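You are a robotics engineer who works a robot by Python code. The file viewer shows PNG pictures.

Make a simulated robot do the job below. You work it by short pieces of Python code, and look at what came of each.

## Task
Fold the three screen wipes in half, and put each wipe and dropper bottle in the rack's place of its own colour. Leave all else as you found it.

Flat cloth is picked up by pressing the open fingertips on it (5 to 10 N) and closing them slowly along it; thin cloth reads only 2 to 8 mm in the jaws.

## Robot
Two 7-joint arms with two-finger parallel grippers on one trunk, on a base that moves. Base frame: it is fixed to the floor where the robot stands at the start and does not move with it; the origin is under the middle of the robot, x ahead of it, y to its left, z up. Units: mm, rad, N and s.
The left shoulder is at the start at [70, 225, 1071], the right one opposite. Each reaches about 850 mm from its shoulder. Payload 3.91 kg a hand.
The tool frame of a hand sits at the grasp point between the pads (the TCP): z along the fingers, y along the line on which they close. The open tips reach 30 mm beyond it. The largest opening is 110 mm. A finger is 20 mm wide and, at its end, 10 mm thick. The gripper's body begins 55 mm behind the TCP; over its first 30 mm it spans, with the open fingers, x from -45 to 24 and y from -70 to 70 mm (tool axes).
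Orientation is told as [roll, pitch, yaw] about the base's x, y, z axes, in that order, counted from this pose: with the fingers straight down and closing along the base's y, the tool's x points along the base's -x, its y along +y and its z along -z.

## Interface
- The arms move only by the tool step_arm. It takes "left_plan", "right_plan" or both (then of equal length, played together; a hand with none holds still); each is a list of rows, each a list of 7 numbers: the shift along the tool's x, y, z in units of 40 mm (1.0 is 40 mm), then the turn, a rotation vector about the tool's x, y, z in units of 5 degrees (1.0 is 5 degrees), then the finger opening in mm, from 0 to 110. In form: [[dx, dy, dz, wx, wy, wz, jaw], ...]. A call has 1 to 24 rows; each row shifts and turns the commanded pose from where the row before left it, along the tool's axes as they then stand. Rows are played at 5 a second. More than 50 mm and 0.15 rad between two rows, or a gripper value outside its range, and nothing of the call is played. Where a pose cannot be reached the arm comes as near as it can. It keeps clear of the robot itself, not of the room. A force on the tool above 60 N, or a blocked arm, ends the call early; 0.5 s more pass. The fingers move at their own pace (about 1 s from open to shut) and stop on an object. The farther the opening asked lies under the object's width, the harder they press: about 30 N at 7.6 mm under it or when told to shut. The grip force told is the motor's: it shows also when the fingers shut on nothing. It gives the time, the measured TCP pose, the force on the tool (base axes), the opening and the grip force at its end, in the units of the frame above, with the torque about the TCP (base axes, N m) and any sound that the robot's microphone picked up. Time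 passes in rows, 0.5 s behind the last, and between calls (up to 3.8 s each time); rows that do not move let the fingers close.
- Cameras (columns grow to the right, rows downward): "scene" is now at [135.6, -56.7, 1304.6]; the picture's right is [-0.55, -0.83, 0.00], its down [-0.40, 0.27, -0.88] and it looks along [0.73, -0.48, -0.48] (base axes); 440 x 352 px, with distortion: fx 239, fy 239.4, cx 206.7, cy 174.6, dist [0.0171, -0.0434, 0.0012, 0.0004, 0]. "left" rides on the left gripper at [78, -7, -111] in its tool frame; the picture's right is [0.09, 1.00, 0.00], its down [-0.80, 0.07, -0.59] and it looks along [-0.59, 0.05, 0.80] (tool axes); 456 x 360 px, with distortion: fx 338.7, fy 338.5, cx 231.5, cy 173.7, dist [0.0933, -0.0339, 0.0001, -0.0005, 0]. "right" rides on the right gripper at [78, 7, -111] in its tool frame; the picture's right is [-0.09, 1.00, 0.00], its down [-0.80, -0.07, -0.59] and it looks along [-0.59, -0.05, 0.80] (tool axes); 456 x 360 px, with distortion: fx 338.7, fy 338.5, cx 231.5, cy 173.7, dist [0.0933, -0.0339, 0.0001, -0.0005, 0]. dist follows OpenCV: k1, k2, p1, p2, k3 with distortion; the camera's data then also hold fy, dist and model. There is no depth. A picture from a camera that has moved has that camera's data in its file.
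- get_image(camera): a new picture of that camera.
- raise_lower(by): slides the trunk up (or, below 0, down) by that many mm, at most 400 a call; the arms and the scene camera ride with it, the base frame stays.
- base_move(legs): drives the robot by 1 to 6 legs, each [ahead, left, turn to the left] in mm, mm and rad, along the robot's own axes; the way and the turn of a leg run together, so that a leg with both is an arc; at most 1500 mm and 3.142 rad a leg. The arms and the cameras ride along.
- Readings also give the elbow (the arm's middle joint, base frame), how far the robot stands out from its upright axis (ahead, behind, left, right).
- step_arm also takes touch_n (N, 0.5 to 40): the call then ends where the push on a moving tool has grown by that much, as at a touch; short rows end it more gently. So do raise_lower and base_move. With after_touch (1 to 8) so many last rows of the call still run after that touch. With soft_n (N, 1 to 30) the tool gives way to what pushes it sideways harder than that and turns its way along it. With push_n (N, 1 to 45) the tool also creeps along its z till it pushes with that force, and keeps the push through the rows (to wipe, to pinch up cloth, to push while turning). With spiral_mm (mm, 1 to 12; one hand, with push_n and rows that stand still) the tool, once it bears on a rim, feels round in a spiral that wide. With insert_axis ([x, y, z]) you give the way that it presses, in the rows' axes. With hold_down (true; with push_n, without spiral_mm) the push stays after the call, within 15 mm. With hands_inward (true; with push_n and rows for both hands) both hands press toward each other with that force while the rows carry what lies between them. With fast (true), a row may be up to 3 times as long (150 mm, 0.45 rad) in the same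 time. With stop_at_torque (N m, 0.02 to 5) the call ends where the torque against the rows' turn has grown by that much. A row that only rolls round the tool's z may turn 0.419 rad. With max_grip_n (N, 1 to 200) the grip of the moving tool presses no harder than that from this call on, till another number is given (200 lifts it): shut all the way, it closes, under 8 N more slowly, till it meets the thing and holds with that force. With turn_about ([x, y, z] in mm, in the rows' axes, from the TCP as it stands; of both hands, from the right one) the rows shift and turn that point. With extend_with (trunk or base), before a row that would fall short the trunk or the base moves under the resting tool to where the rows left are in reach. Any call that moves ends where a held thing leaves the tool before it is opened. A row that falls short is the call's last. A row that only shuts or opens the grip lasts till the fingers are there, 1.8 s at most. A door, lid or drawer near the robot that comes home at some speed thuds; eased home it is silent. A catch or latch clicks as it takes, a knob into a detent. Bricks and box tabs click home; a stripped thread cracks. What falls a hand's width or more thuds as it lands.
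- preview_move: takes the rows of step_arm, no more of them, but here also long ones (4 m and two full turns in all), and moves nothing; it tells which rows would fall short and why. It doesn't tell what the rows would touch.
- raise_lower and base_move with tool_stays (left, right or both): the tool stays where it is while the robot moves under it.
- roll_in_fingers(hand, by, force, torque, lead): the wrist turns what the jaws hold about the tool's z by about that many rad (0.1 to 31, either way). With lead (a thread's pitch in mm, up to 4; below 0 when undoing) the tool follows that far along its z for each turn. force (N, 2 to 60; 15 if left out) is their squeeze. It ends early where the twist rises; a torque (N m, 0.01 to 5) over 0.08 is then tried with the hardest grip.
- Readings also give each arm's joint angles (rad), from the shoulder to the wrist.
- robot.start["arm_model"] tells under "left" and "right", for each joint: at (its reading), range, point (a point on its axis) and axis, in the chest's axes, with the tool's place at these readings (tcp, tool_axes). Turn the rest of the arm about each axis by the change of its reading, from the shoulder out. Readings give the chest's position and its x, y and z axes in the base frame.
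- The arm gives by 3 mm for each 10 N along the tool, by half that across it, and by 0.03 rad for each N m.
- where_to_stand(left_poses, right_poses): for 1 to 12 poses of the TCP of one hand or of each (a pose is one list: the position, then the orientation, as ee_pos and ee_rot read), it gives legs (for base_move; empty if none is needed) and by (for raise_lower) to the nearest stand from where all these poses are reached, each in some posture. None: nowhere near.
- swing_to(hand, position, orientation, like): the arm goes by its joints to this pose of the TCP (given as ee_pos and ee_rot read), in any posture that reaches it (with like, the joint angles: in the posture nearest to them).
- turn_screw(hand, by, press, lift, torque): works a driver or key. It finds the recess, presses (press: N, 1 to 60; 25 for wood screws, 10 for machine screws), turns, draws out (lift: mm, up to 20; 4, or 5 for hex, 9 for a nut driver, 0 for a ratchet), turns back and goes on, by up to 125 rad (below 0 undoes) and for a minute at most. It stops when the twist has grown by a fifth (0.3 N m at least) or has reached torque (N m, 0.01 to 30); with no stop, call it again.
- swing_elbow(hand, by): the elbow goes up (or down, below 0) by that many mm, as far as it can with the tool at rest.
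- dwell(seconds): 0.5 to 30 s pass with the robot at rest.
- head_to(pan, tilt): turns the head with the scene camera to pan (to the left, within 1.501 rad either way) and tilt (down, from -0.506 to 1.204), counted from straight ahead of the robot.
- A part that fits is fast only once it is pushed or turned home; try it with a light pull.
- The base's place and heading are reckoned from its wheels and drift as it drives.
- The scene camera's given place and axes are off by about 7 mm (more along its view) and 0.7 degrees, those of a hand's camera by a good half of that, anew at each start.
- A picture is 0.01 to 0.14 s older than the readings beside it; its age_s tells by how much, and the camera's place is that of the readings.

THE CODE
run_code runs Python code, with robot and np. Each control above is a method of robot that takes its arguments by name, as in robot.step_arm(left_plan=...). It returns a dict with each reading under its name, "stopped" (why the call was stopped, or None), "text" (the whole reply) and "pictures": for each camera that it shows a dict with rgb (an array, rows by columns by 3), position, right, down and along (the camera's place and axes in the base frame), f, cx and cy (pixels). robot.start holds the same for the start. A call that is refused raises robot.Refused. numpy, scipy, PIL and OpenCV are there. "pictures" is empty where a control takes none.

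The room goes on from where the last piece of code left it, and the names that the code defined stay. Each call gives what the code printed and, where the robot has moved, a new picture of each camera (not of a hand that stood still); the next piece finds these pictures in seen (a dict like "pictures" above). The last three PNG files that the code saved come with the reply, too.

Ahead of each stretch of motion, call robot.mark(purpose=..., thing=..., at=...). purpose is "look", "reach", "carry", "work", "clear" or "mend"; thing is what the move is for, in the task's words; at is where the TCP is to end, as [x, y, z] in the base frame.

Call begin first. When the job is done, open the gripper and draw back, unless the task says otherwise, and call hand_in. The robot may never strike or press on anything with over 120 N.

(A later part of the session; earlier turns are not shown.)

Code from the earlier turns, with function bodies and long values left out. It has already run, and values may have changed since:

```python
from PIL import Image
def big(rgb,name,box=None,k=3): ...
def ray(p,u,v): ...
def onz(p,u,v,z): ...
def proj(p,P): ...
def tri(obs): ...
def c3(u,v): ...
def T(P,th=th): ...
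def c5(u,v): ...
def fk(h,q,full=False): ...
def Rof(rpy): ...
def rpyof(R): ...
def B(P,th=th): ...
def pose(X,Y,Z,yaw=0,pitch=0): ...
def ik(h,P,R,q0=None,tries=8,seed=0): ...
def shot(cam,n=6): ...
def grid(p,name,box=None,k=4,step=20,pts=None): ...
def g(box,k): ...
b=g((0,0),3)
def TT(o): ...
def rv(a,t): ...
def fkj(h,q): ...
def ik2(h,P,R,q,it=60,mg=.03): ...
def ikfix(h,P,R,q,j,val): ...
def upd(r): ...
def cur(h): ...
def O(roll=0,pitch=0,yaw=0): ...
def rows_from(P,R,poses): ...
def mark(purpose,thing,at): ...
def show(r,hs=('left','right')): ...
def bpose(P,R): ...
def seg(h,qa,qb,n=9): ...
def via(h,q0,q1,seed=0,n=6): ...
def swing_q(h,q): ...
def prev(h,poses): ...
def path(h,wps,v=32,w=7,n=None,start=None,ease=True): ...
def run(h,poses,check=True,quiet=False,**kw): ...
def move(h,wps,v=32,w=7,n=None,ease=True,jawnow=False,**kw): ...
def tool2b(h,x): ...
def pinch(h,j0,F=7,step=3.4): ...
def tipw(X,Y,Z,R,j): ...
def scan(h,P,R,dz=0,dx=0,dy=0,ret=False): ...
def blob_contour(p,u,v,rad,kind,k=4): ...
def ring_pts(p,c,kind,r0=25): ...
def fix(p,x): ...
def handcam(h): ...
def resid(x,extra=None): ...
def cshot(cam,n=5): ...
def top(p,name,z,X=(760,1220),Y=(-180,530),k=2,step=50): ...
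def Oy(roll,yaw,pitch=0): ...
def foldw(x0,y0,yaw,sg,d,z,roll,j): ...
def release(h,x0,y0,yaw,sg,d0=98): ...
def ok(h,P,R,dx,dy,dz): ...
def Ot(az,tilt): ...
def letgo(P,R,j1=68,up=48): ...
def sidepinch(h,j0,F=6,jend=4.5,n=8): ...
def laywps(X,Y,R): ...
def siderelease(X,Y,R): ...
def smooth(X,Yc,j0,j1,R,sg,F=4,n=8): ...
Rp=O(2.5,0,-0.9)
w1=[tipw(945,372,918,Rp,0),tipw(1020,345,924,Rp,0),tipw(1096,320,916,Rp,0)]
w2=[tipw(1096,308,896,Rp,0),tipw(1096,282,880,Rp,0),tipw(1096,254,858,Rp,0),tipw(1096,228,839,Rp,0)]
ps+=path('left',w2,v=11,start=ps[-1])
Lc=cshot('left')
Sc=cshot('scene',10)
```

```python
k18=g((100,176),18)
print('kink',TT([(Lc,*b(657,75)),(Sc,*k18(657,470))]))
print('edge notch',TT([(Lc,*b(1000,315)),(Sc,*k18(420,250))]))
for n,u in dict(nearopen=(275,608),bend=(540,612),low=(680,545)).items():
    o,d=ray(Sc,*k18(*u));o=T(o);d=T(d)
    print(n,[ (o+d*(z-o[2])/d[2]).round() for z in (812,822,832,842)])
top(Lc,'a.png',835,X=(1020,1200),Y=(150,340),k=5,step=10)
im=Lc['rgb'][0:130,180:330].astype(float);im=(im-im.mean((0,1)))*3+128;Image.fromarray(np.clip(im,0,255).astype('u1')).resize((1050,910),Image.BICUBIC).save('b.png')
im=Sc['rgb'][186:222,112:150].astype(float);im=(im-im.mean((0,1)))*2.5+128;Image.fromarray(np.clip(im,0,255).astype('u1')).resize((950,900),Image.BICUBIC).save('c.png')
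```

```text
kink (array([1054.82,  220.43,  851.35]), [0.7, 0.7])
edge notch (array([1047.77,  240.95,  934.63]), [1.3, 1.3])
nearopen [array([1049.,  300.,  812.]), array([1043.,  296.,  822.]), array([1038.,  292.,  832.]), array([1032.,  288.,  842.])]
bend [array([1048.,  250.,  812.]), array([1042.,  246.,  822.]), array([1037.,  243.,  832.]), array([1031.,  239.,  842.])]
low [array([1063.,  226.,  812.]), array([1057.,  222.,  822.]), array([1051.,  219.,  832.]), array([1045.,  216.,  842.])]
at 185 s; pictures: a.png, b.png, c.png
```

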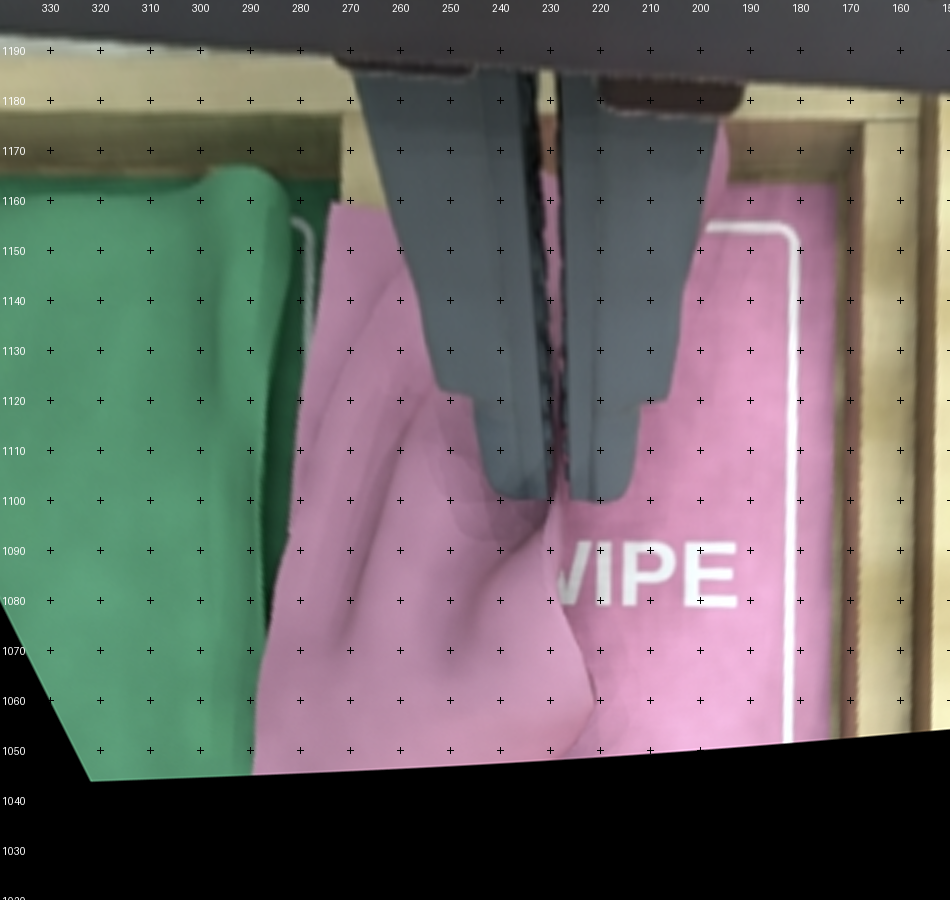

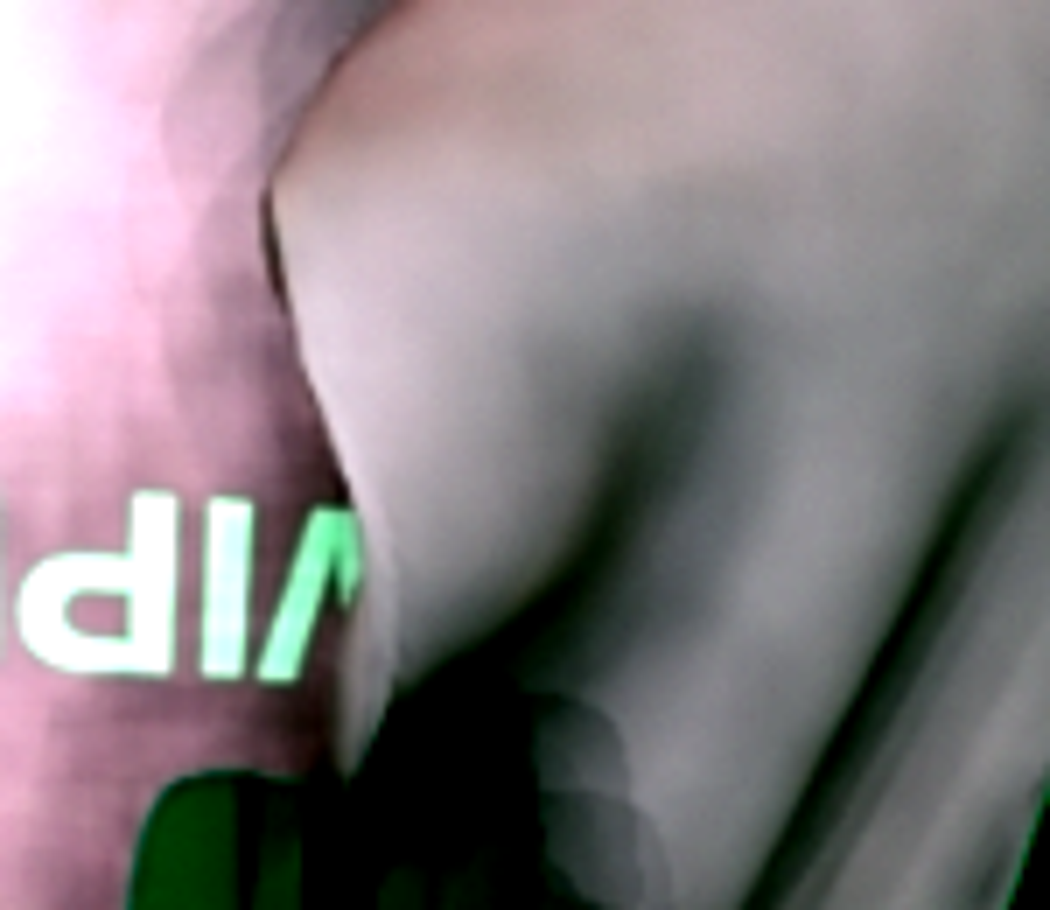

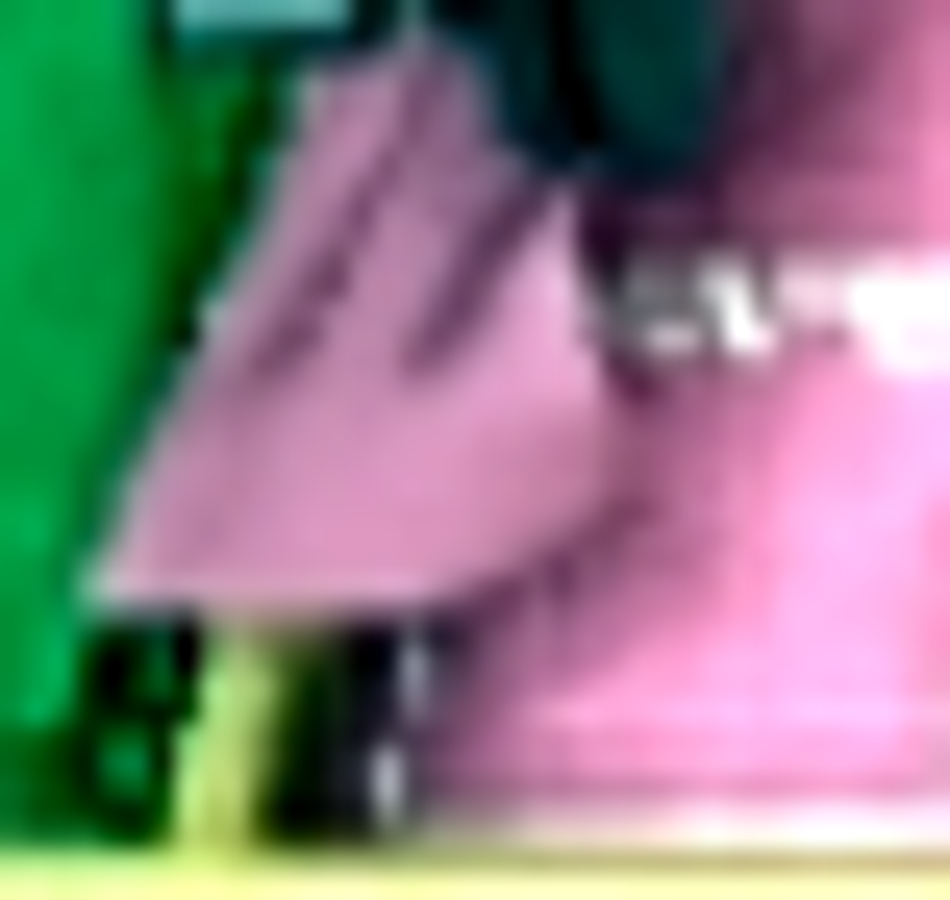

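```python
wps=[tipw(1070,225,858,Rp,0),tipw(1067,225,851,Rp,0),tipw(1080,228,843,Rp,0),tipw(1094,231,833,Rp,0),tipw(1101,231,824,Rp,0)]
mark('mend','pink wipe',wps[-1][0])
r=move('left',wps,v=8)
Lc=cshot('left');grid(Lc,'a.png',(0,0,456,240),3)
Sc=cshot('scene',10);grid(Sc,'c.png',(100,176,160,224),18,step=10)
```

```text
t 188.6 stopped: None
left [1102.08  229.02  852.3 ] rpy [ 2.46  0.17 -0.8 ] F [-0.03  0.36  0.4 ] open 2.1 grip 15.2 q [1.299, 0.3, -1.925, 0.681, -1.107, 0.117, 2.019]
  > left joints allow a turn about the tool's z of: [5.411, -5.585]
at 189 s; pictures: scene, left, a.png, c.png
```

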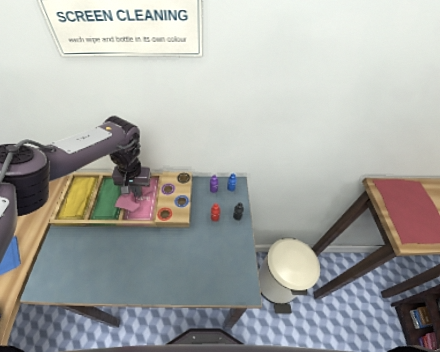

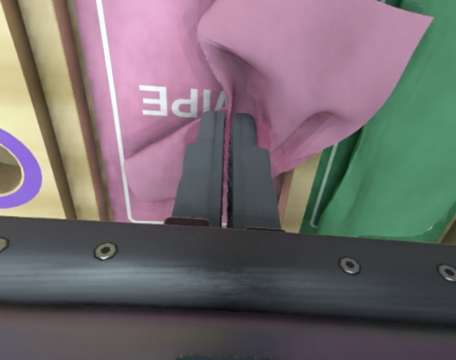

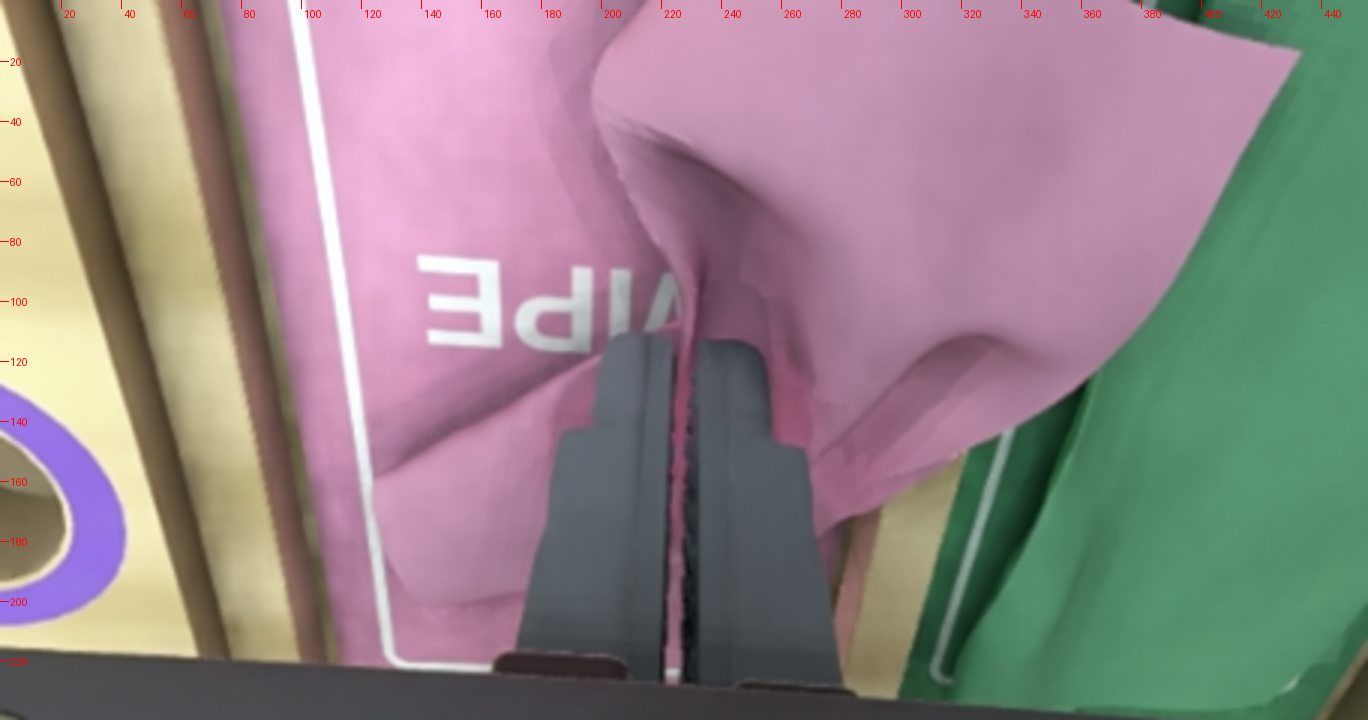

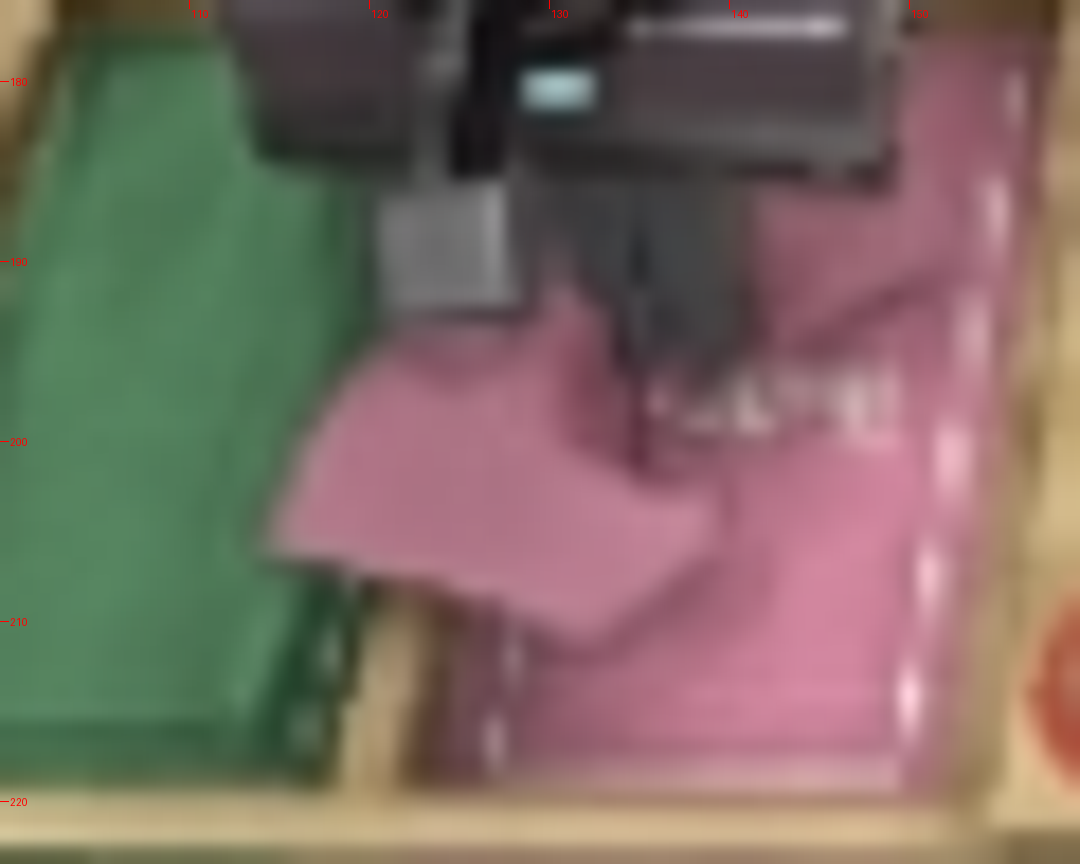

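```python
Rn=O(-35,0,-.9)
wps=[tipw(1098,234,865,O(-5,0,-.9),0),tipw(1096,255,905,O(-20,0,-.9),0),tipw(1096,285,922,Rn,0)]
prev('left',wps+[tipw(1096,290,885,Rn,0),tipw(1096,228,839,O(-25,0,-.9),0),tipw(1096,190,816,O(0,0,-.9),0)])
mark('mend','pink wipe',wps[-1][0])
r=move('left',wps,v=14,w=5)
Lc=cshot('left');grid(Lc,'a.png',(0,0,456,240),3)
Sc=cshot('scene',10);grid(Sc,'c.png',(80,156,160,224),13,step=10)
```

```text
every row is in reach
t 192.3 stopped: None
left [1095.38  304.27  946.7 ] rpy [-35.12   0.11  -0.86] F [-0.37 -0.17 -1.3 ] open 2.1 grip 15.8 q [1.379, 0.618, -1.862, 0.628, -1.145, 0.833, 1.662]
  > left joints allow a turn about the tool's z of: [5.411, -1.571]
at 192 s; pictures: scene, left, a.png, c.png
```

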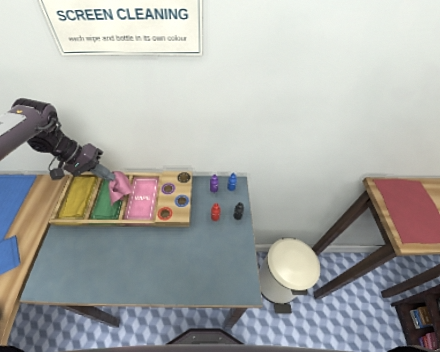

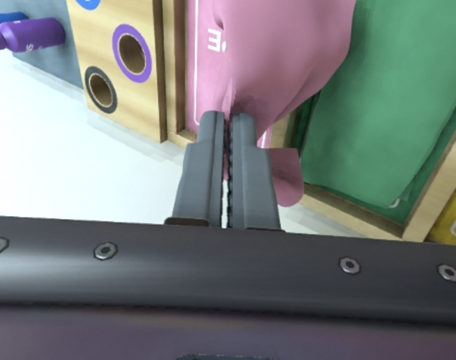

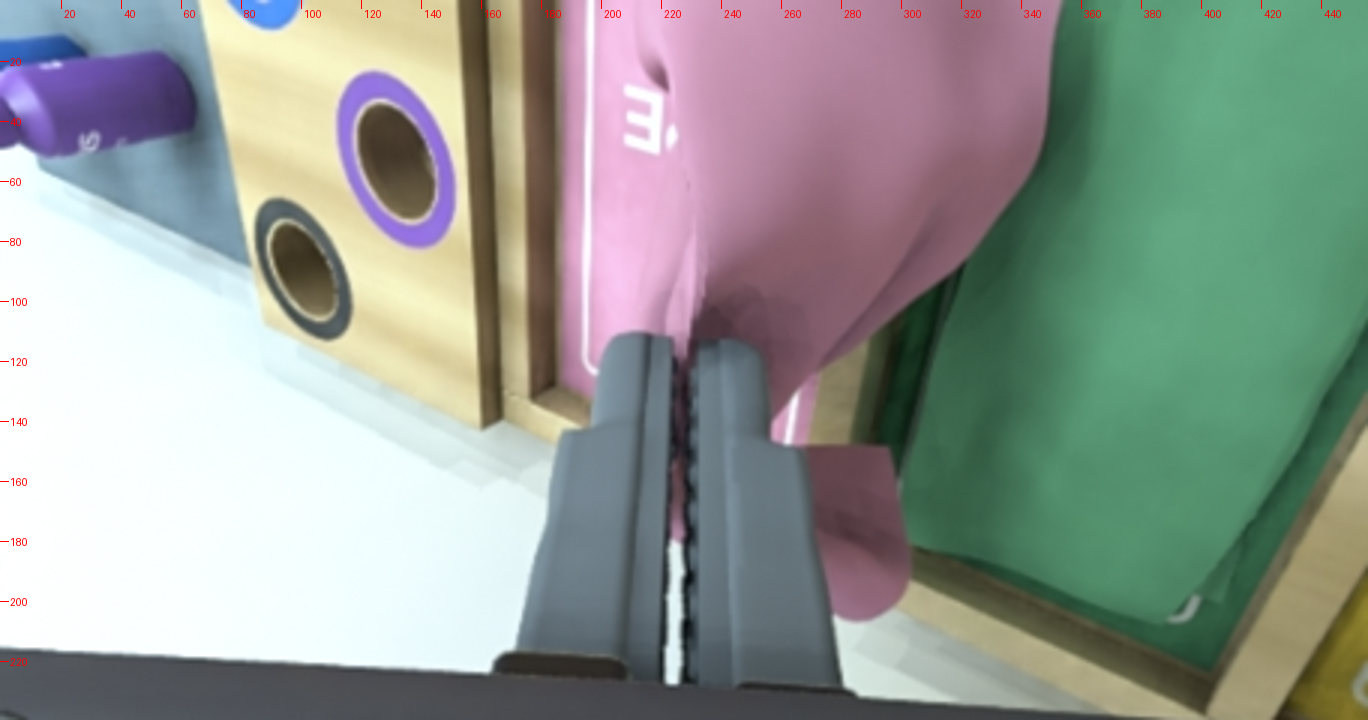

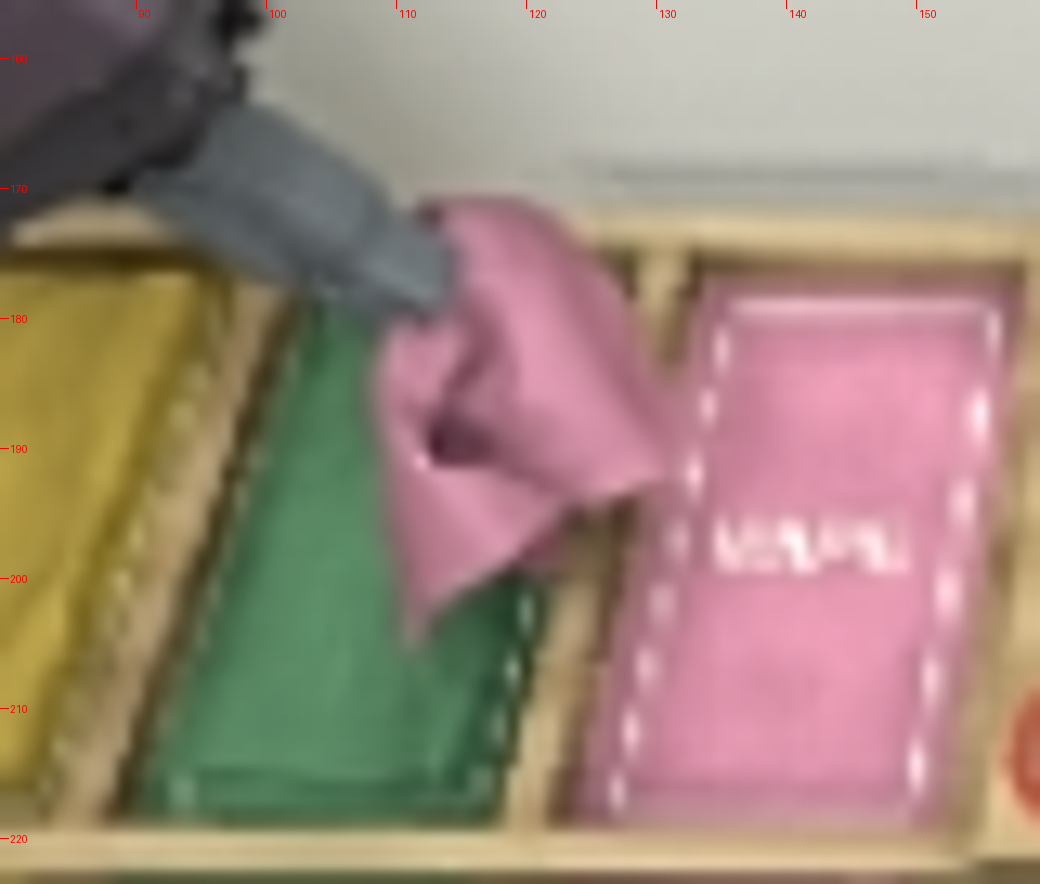

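```python
Sc=cshot('scene',20);Lc=cshot('left',8)
im=Sc['rgb'][164:210,100:138].astype(float);im=(im-im.mean((0,1)))*1.6+135;Image.fromarray(np.clip(im,0,255).astype('u1')).resize((38*22,46*22),Image.LANCZOS).save('c.png')
im=Lc['rgb'][0:220,170:370].astype(float);im=(im-im.mean((0,1)))*1.8+128;Image.fromarray(np.clip(im,0,255).astype('u1')).resize((1000,1100),Image.BICUBIC).save('b.png')
P,R=cur('left');tip=P+30*R[:,2];print(tip)
k13=g((80,156),13)
for n,u in dict(c1=(415,650),c2=(660,480),hole=(445,445),top=(490,198),c3=(545,570)).items():
    o,d=ray(Sc,*k13(*u));o=T(o);d=T(d)
    pts=[o+d*(z-o[2])/d[2] for z in (835,855,875,895,915)]
    print(n,[((p-tip).round().tolist(),round(np.linalg.norm(p-tip)),proj(Lc,B(p))[0].round().tolist()) for p in pts])
```

```text
[1095.07  287.02  922.16]
c1 [([-46.0, 18.0, -87.0], 100, [356.0, 2.0]), ([-58.0, 9.0, -67.0], 89, [331.0, -24.0]), ([-70.0, -0.0, -47.0], 84, [301.0, -57.0]), ([-82.0, -9.0, -27.0], 87, [263.0, -99.0]), ([-94.0, -18.0, -7.0], 95, [213.0, -154.0])]
c2 [([6.0, -35.0, -87.0], 94, [258.0, 74.0]), ([-7.0, -43.0, -67.0], 80, [234.0, 58.0]), ([-21.0, -50.0, -47.0], 72, [206.0, 39.0]), ([-34.0, -57.0, -27.0], 72, [172.0, 16.0]), ([-47.0, -65.0, -7.0], 81, [129.0, -13.0])]
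hole [([18.0, 25.0, -87.0], 92, [336.0, 117.0]), ([4.0, 16.0, -67.0], 69, [314.0, 102.0]), ([-10.0, 7.0, -47.0], 49, [289.0, 85.0]), ([-23.0, -2.0, -27.0], 36, [258.0, 63.0]), ([-37.0, -12.0, -7.0], 39, [219.0, 36.0])]
top [([103.0, 32.0, -87.0], 139, [316.0, 219.0]), ([87.0, 23.0, -67.0], 112, [297.0, 212.0]), ([71.0, 13.0, -47.0], 86, [276.0, 204.0]), ([55.0, 4.0, -27.0], 61, [251.0, 194.0]), ([39.0, -5.0, -7.0], 40, [221.0, 182.0])]
c3 [([-22.0, -10.0, -87.0], 91, [298.0, 39.0]), ([-35.0, -19.0, -67.0], 78, [273.0, 19.0]), ([-47.0, -27.0, -47.0], 72, [244.0, -6.0]), ([-60.0, -35.0, -27.0], 74, [207.0, -37.0]), ([-72.0, -43.0, -7.0], 84, [160.0, -77.0])]
at 192 s; pictures: c.png, b.png
```

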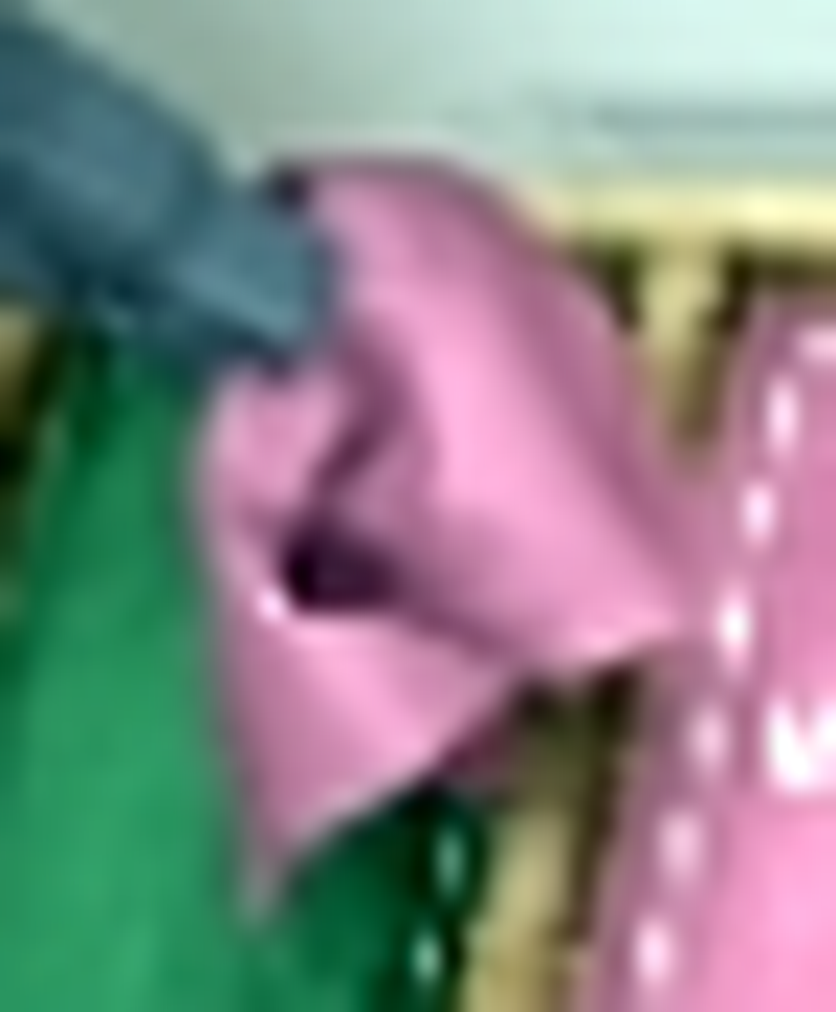

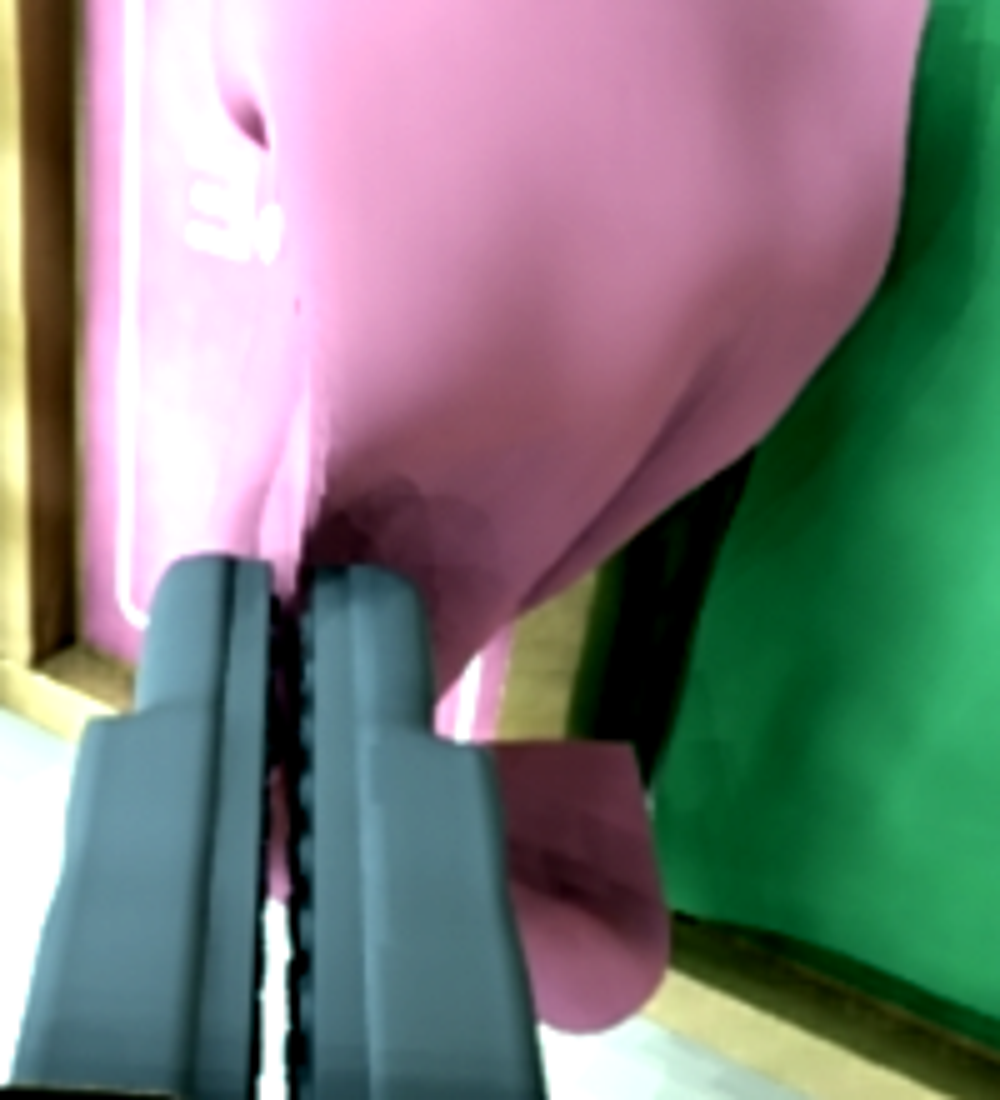

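```python
Rn=O(-30,0,0)
w1=[tipw(1000,350,925,Rn,0),tipw(885,420,905,Rn,0)]
w2=[tipw(878,405,878,Rn,0),tipw(878,365,866,Rn,0),tipw(878,315,852,Rn,0),tipw(878,275,842,O(-25,0,0),0)]
prev('left',w1+w2+[tipw(878,230,806,O(0,0,0),0)])
mark('mend','pink wipe',w2[-1][0])
ps=path('left',w1,v=26);ps+=path('left',w2,v=14,start=ps[-1])
r=run('left',ps)
Lc=cshot('left');grid(Lc,'a.png',(0,0,456,240),3)
Sc=cshot('scene',10);grid(Sc,'c.png',(50,220,150,300),11,step=10)
```

```text
every row is in reach
t 199.7 stopped: None
left [878.4  285.27 867.6 ] rpy [-24.92  -0.29   0.06] F [-0.49  0.12 -0.4 ] open 2.1 grip 15.5 q [1.059, 1.274, -1.719, 1.742, -0.782, 0.155, 1.965]
  > left joints allow a turn about the tool's z of: [5.061, -1.047]
at 200 s; pictures: scene, left, a.png, c.png
```

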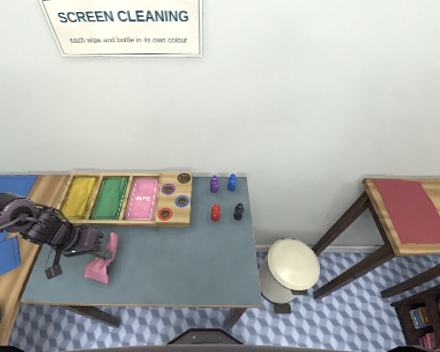

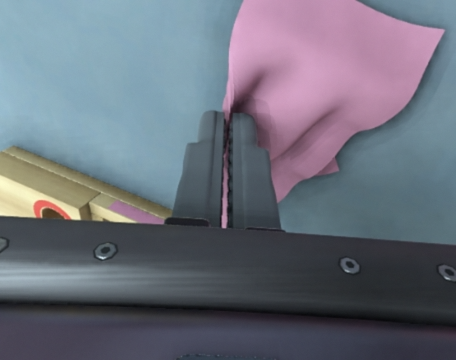

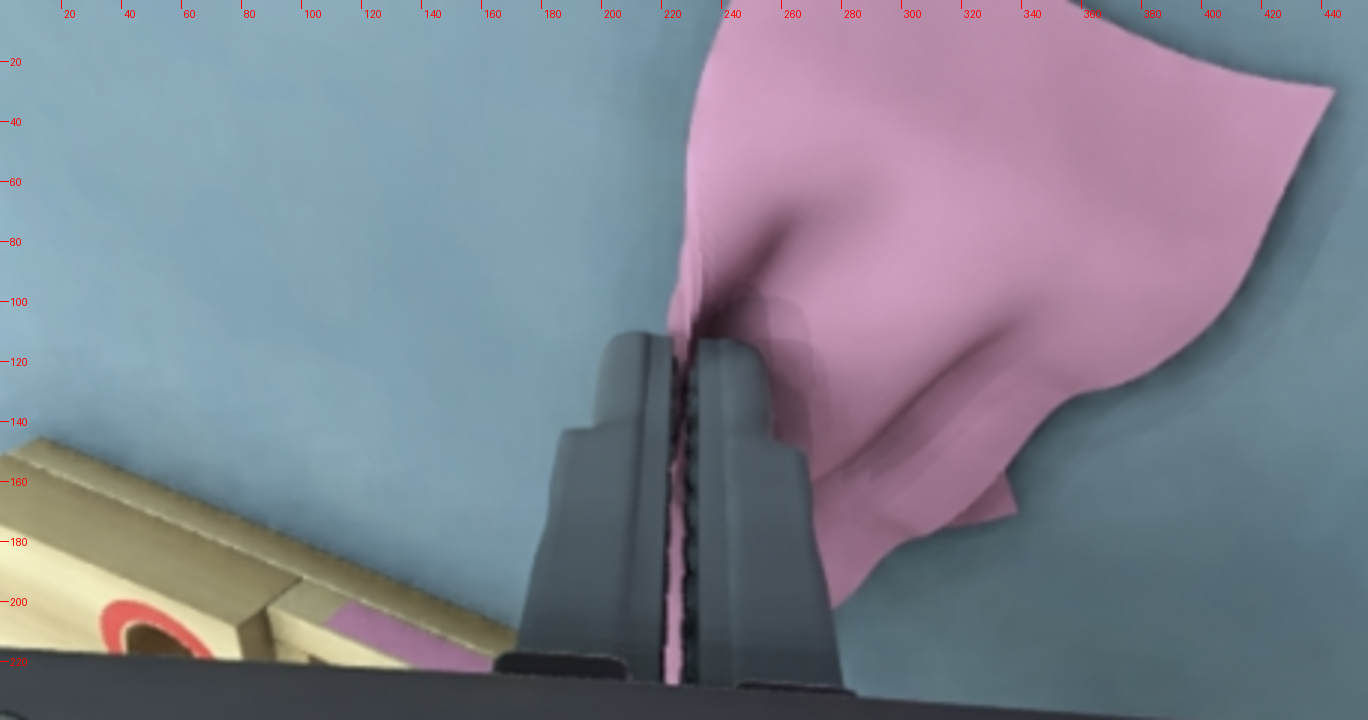

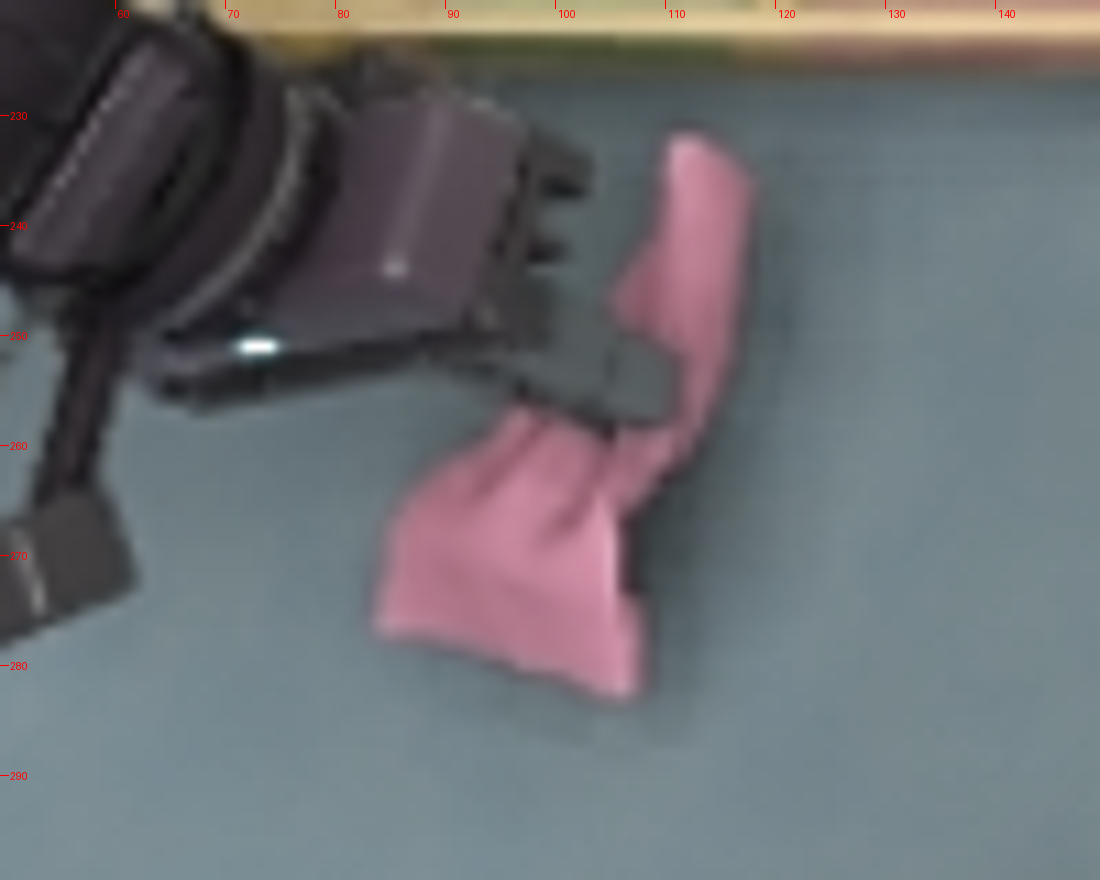

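```python
wps=[tipw(878,245,826,O(-16,0,0),0),tipw(878,215,813,O(-6,0,0),0),tipw(878,195,807,O(0,0,0),0)]
mark('mend','pink wipe',wps[-1][0])
r=move('left',wps,v=12,w=4)
Lc=cshot('left');grid(Lc,'a.png',(0,0,456,240),3)
Sc=cshot('scene',10);grid(Sc,'c.png',(70,220,170,300),11,step=10)
```

```text
t 202.9 stopped: None
left [879.38 196.6  837.1 ] rpy [-0.23  0.23 -0.29] F [0.47 0.38 0.  ] open 2.1 grip 15.3 q [1.134, 0.841, -1.806, 1.773, -1.059, -0.387, 2.431]
  > left joints allow a turn about the tool's z of: [5.76, -0.698]
at 203 s; pictures: scene, left, a.png, c.png
```

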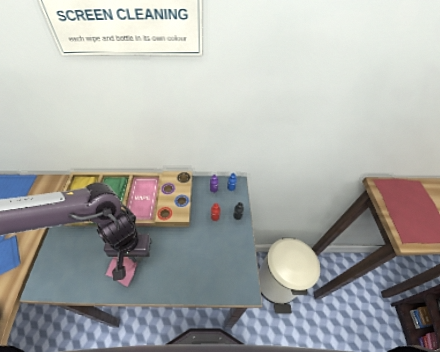

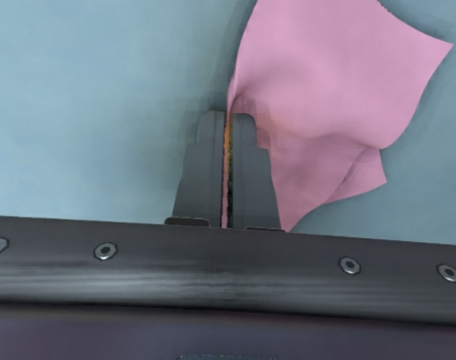

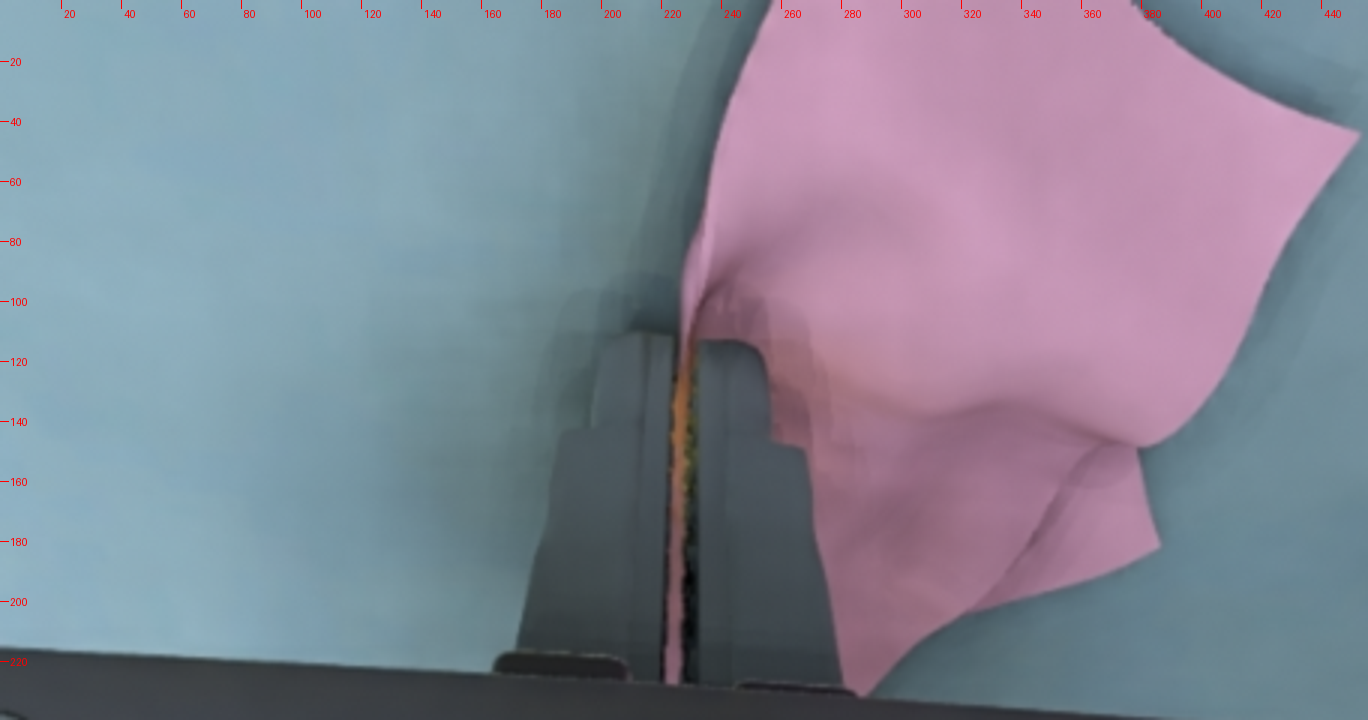

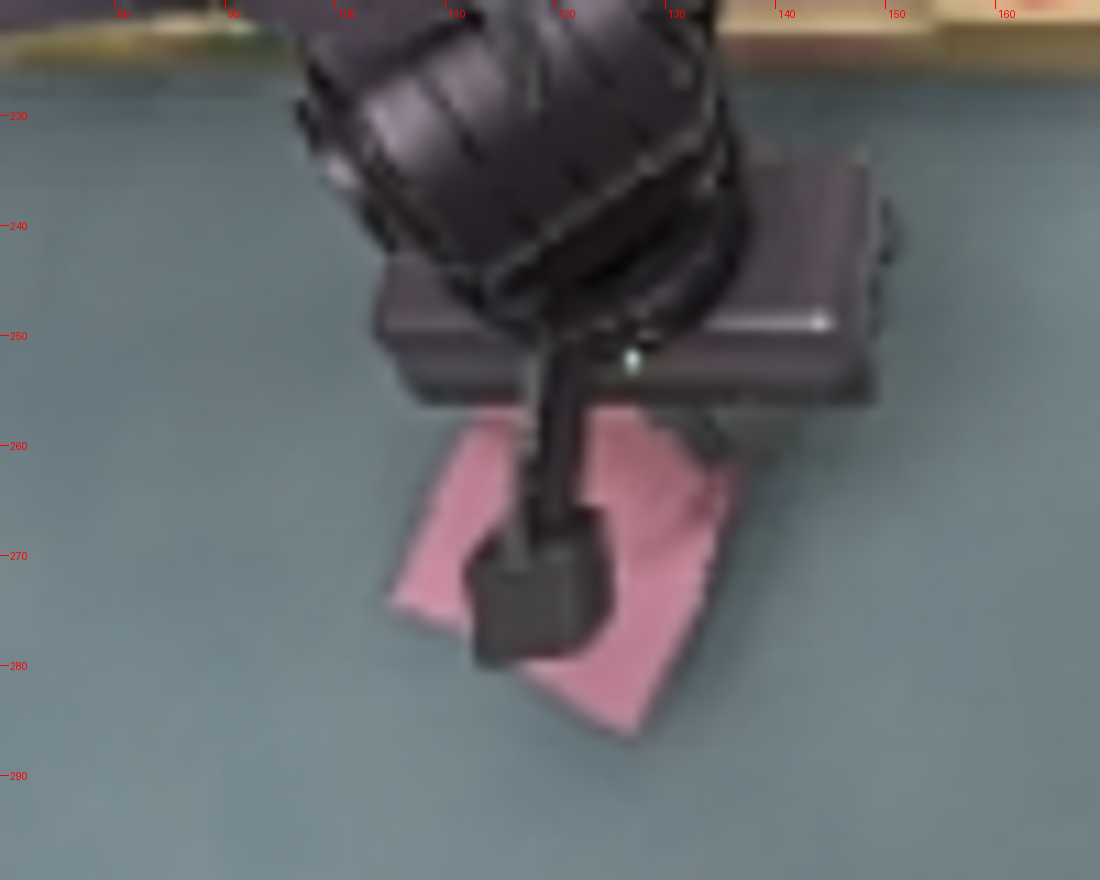

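```python
ps=[tipw(879,196,807,O(),8),tipw(879,196,807,O(),16),tipw(879,196,810,O(),20)]
ps+=path('left',[tipw(879,200,845,O(),50),tipw(880,235,905,O(0,0,0),110)],v=22,start=ps[-1])
mark('mend','pink wipe',ps[-1][0])
r=run('left',ps)
Lc=cshot('left');grid(Lc,'a.png',(0,0,456,240),3);top(Lc,'b.png',804,X=(780,990),Y=(130,340),k=5,step=10)
Sc=cshot('scene',10);grid(Sc,'c.png',(70,220,170,300),11,step=10)
```

```text
t 205.4 stopped: None
left [879.58 234.54 935.7 ] rpy [ 0.29 -0.4   0.23] F [-0.79  0.65  0.6 ] open 110.3 grip 0.1 q [1.295, 1.049, -1.709, 2.007, -1.281, -0.29, 2.503]
  > left joints allow a turn about the tool's z of: [5.585, -0.524]
at 205 s; pictures: scene, left, a.png, b.png, c.png
```

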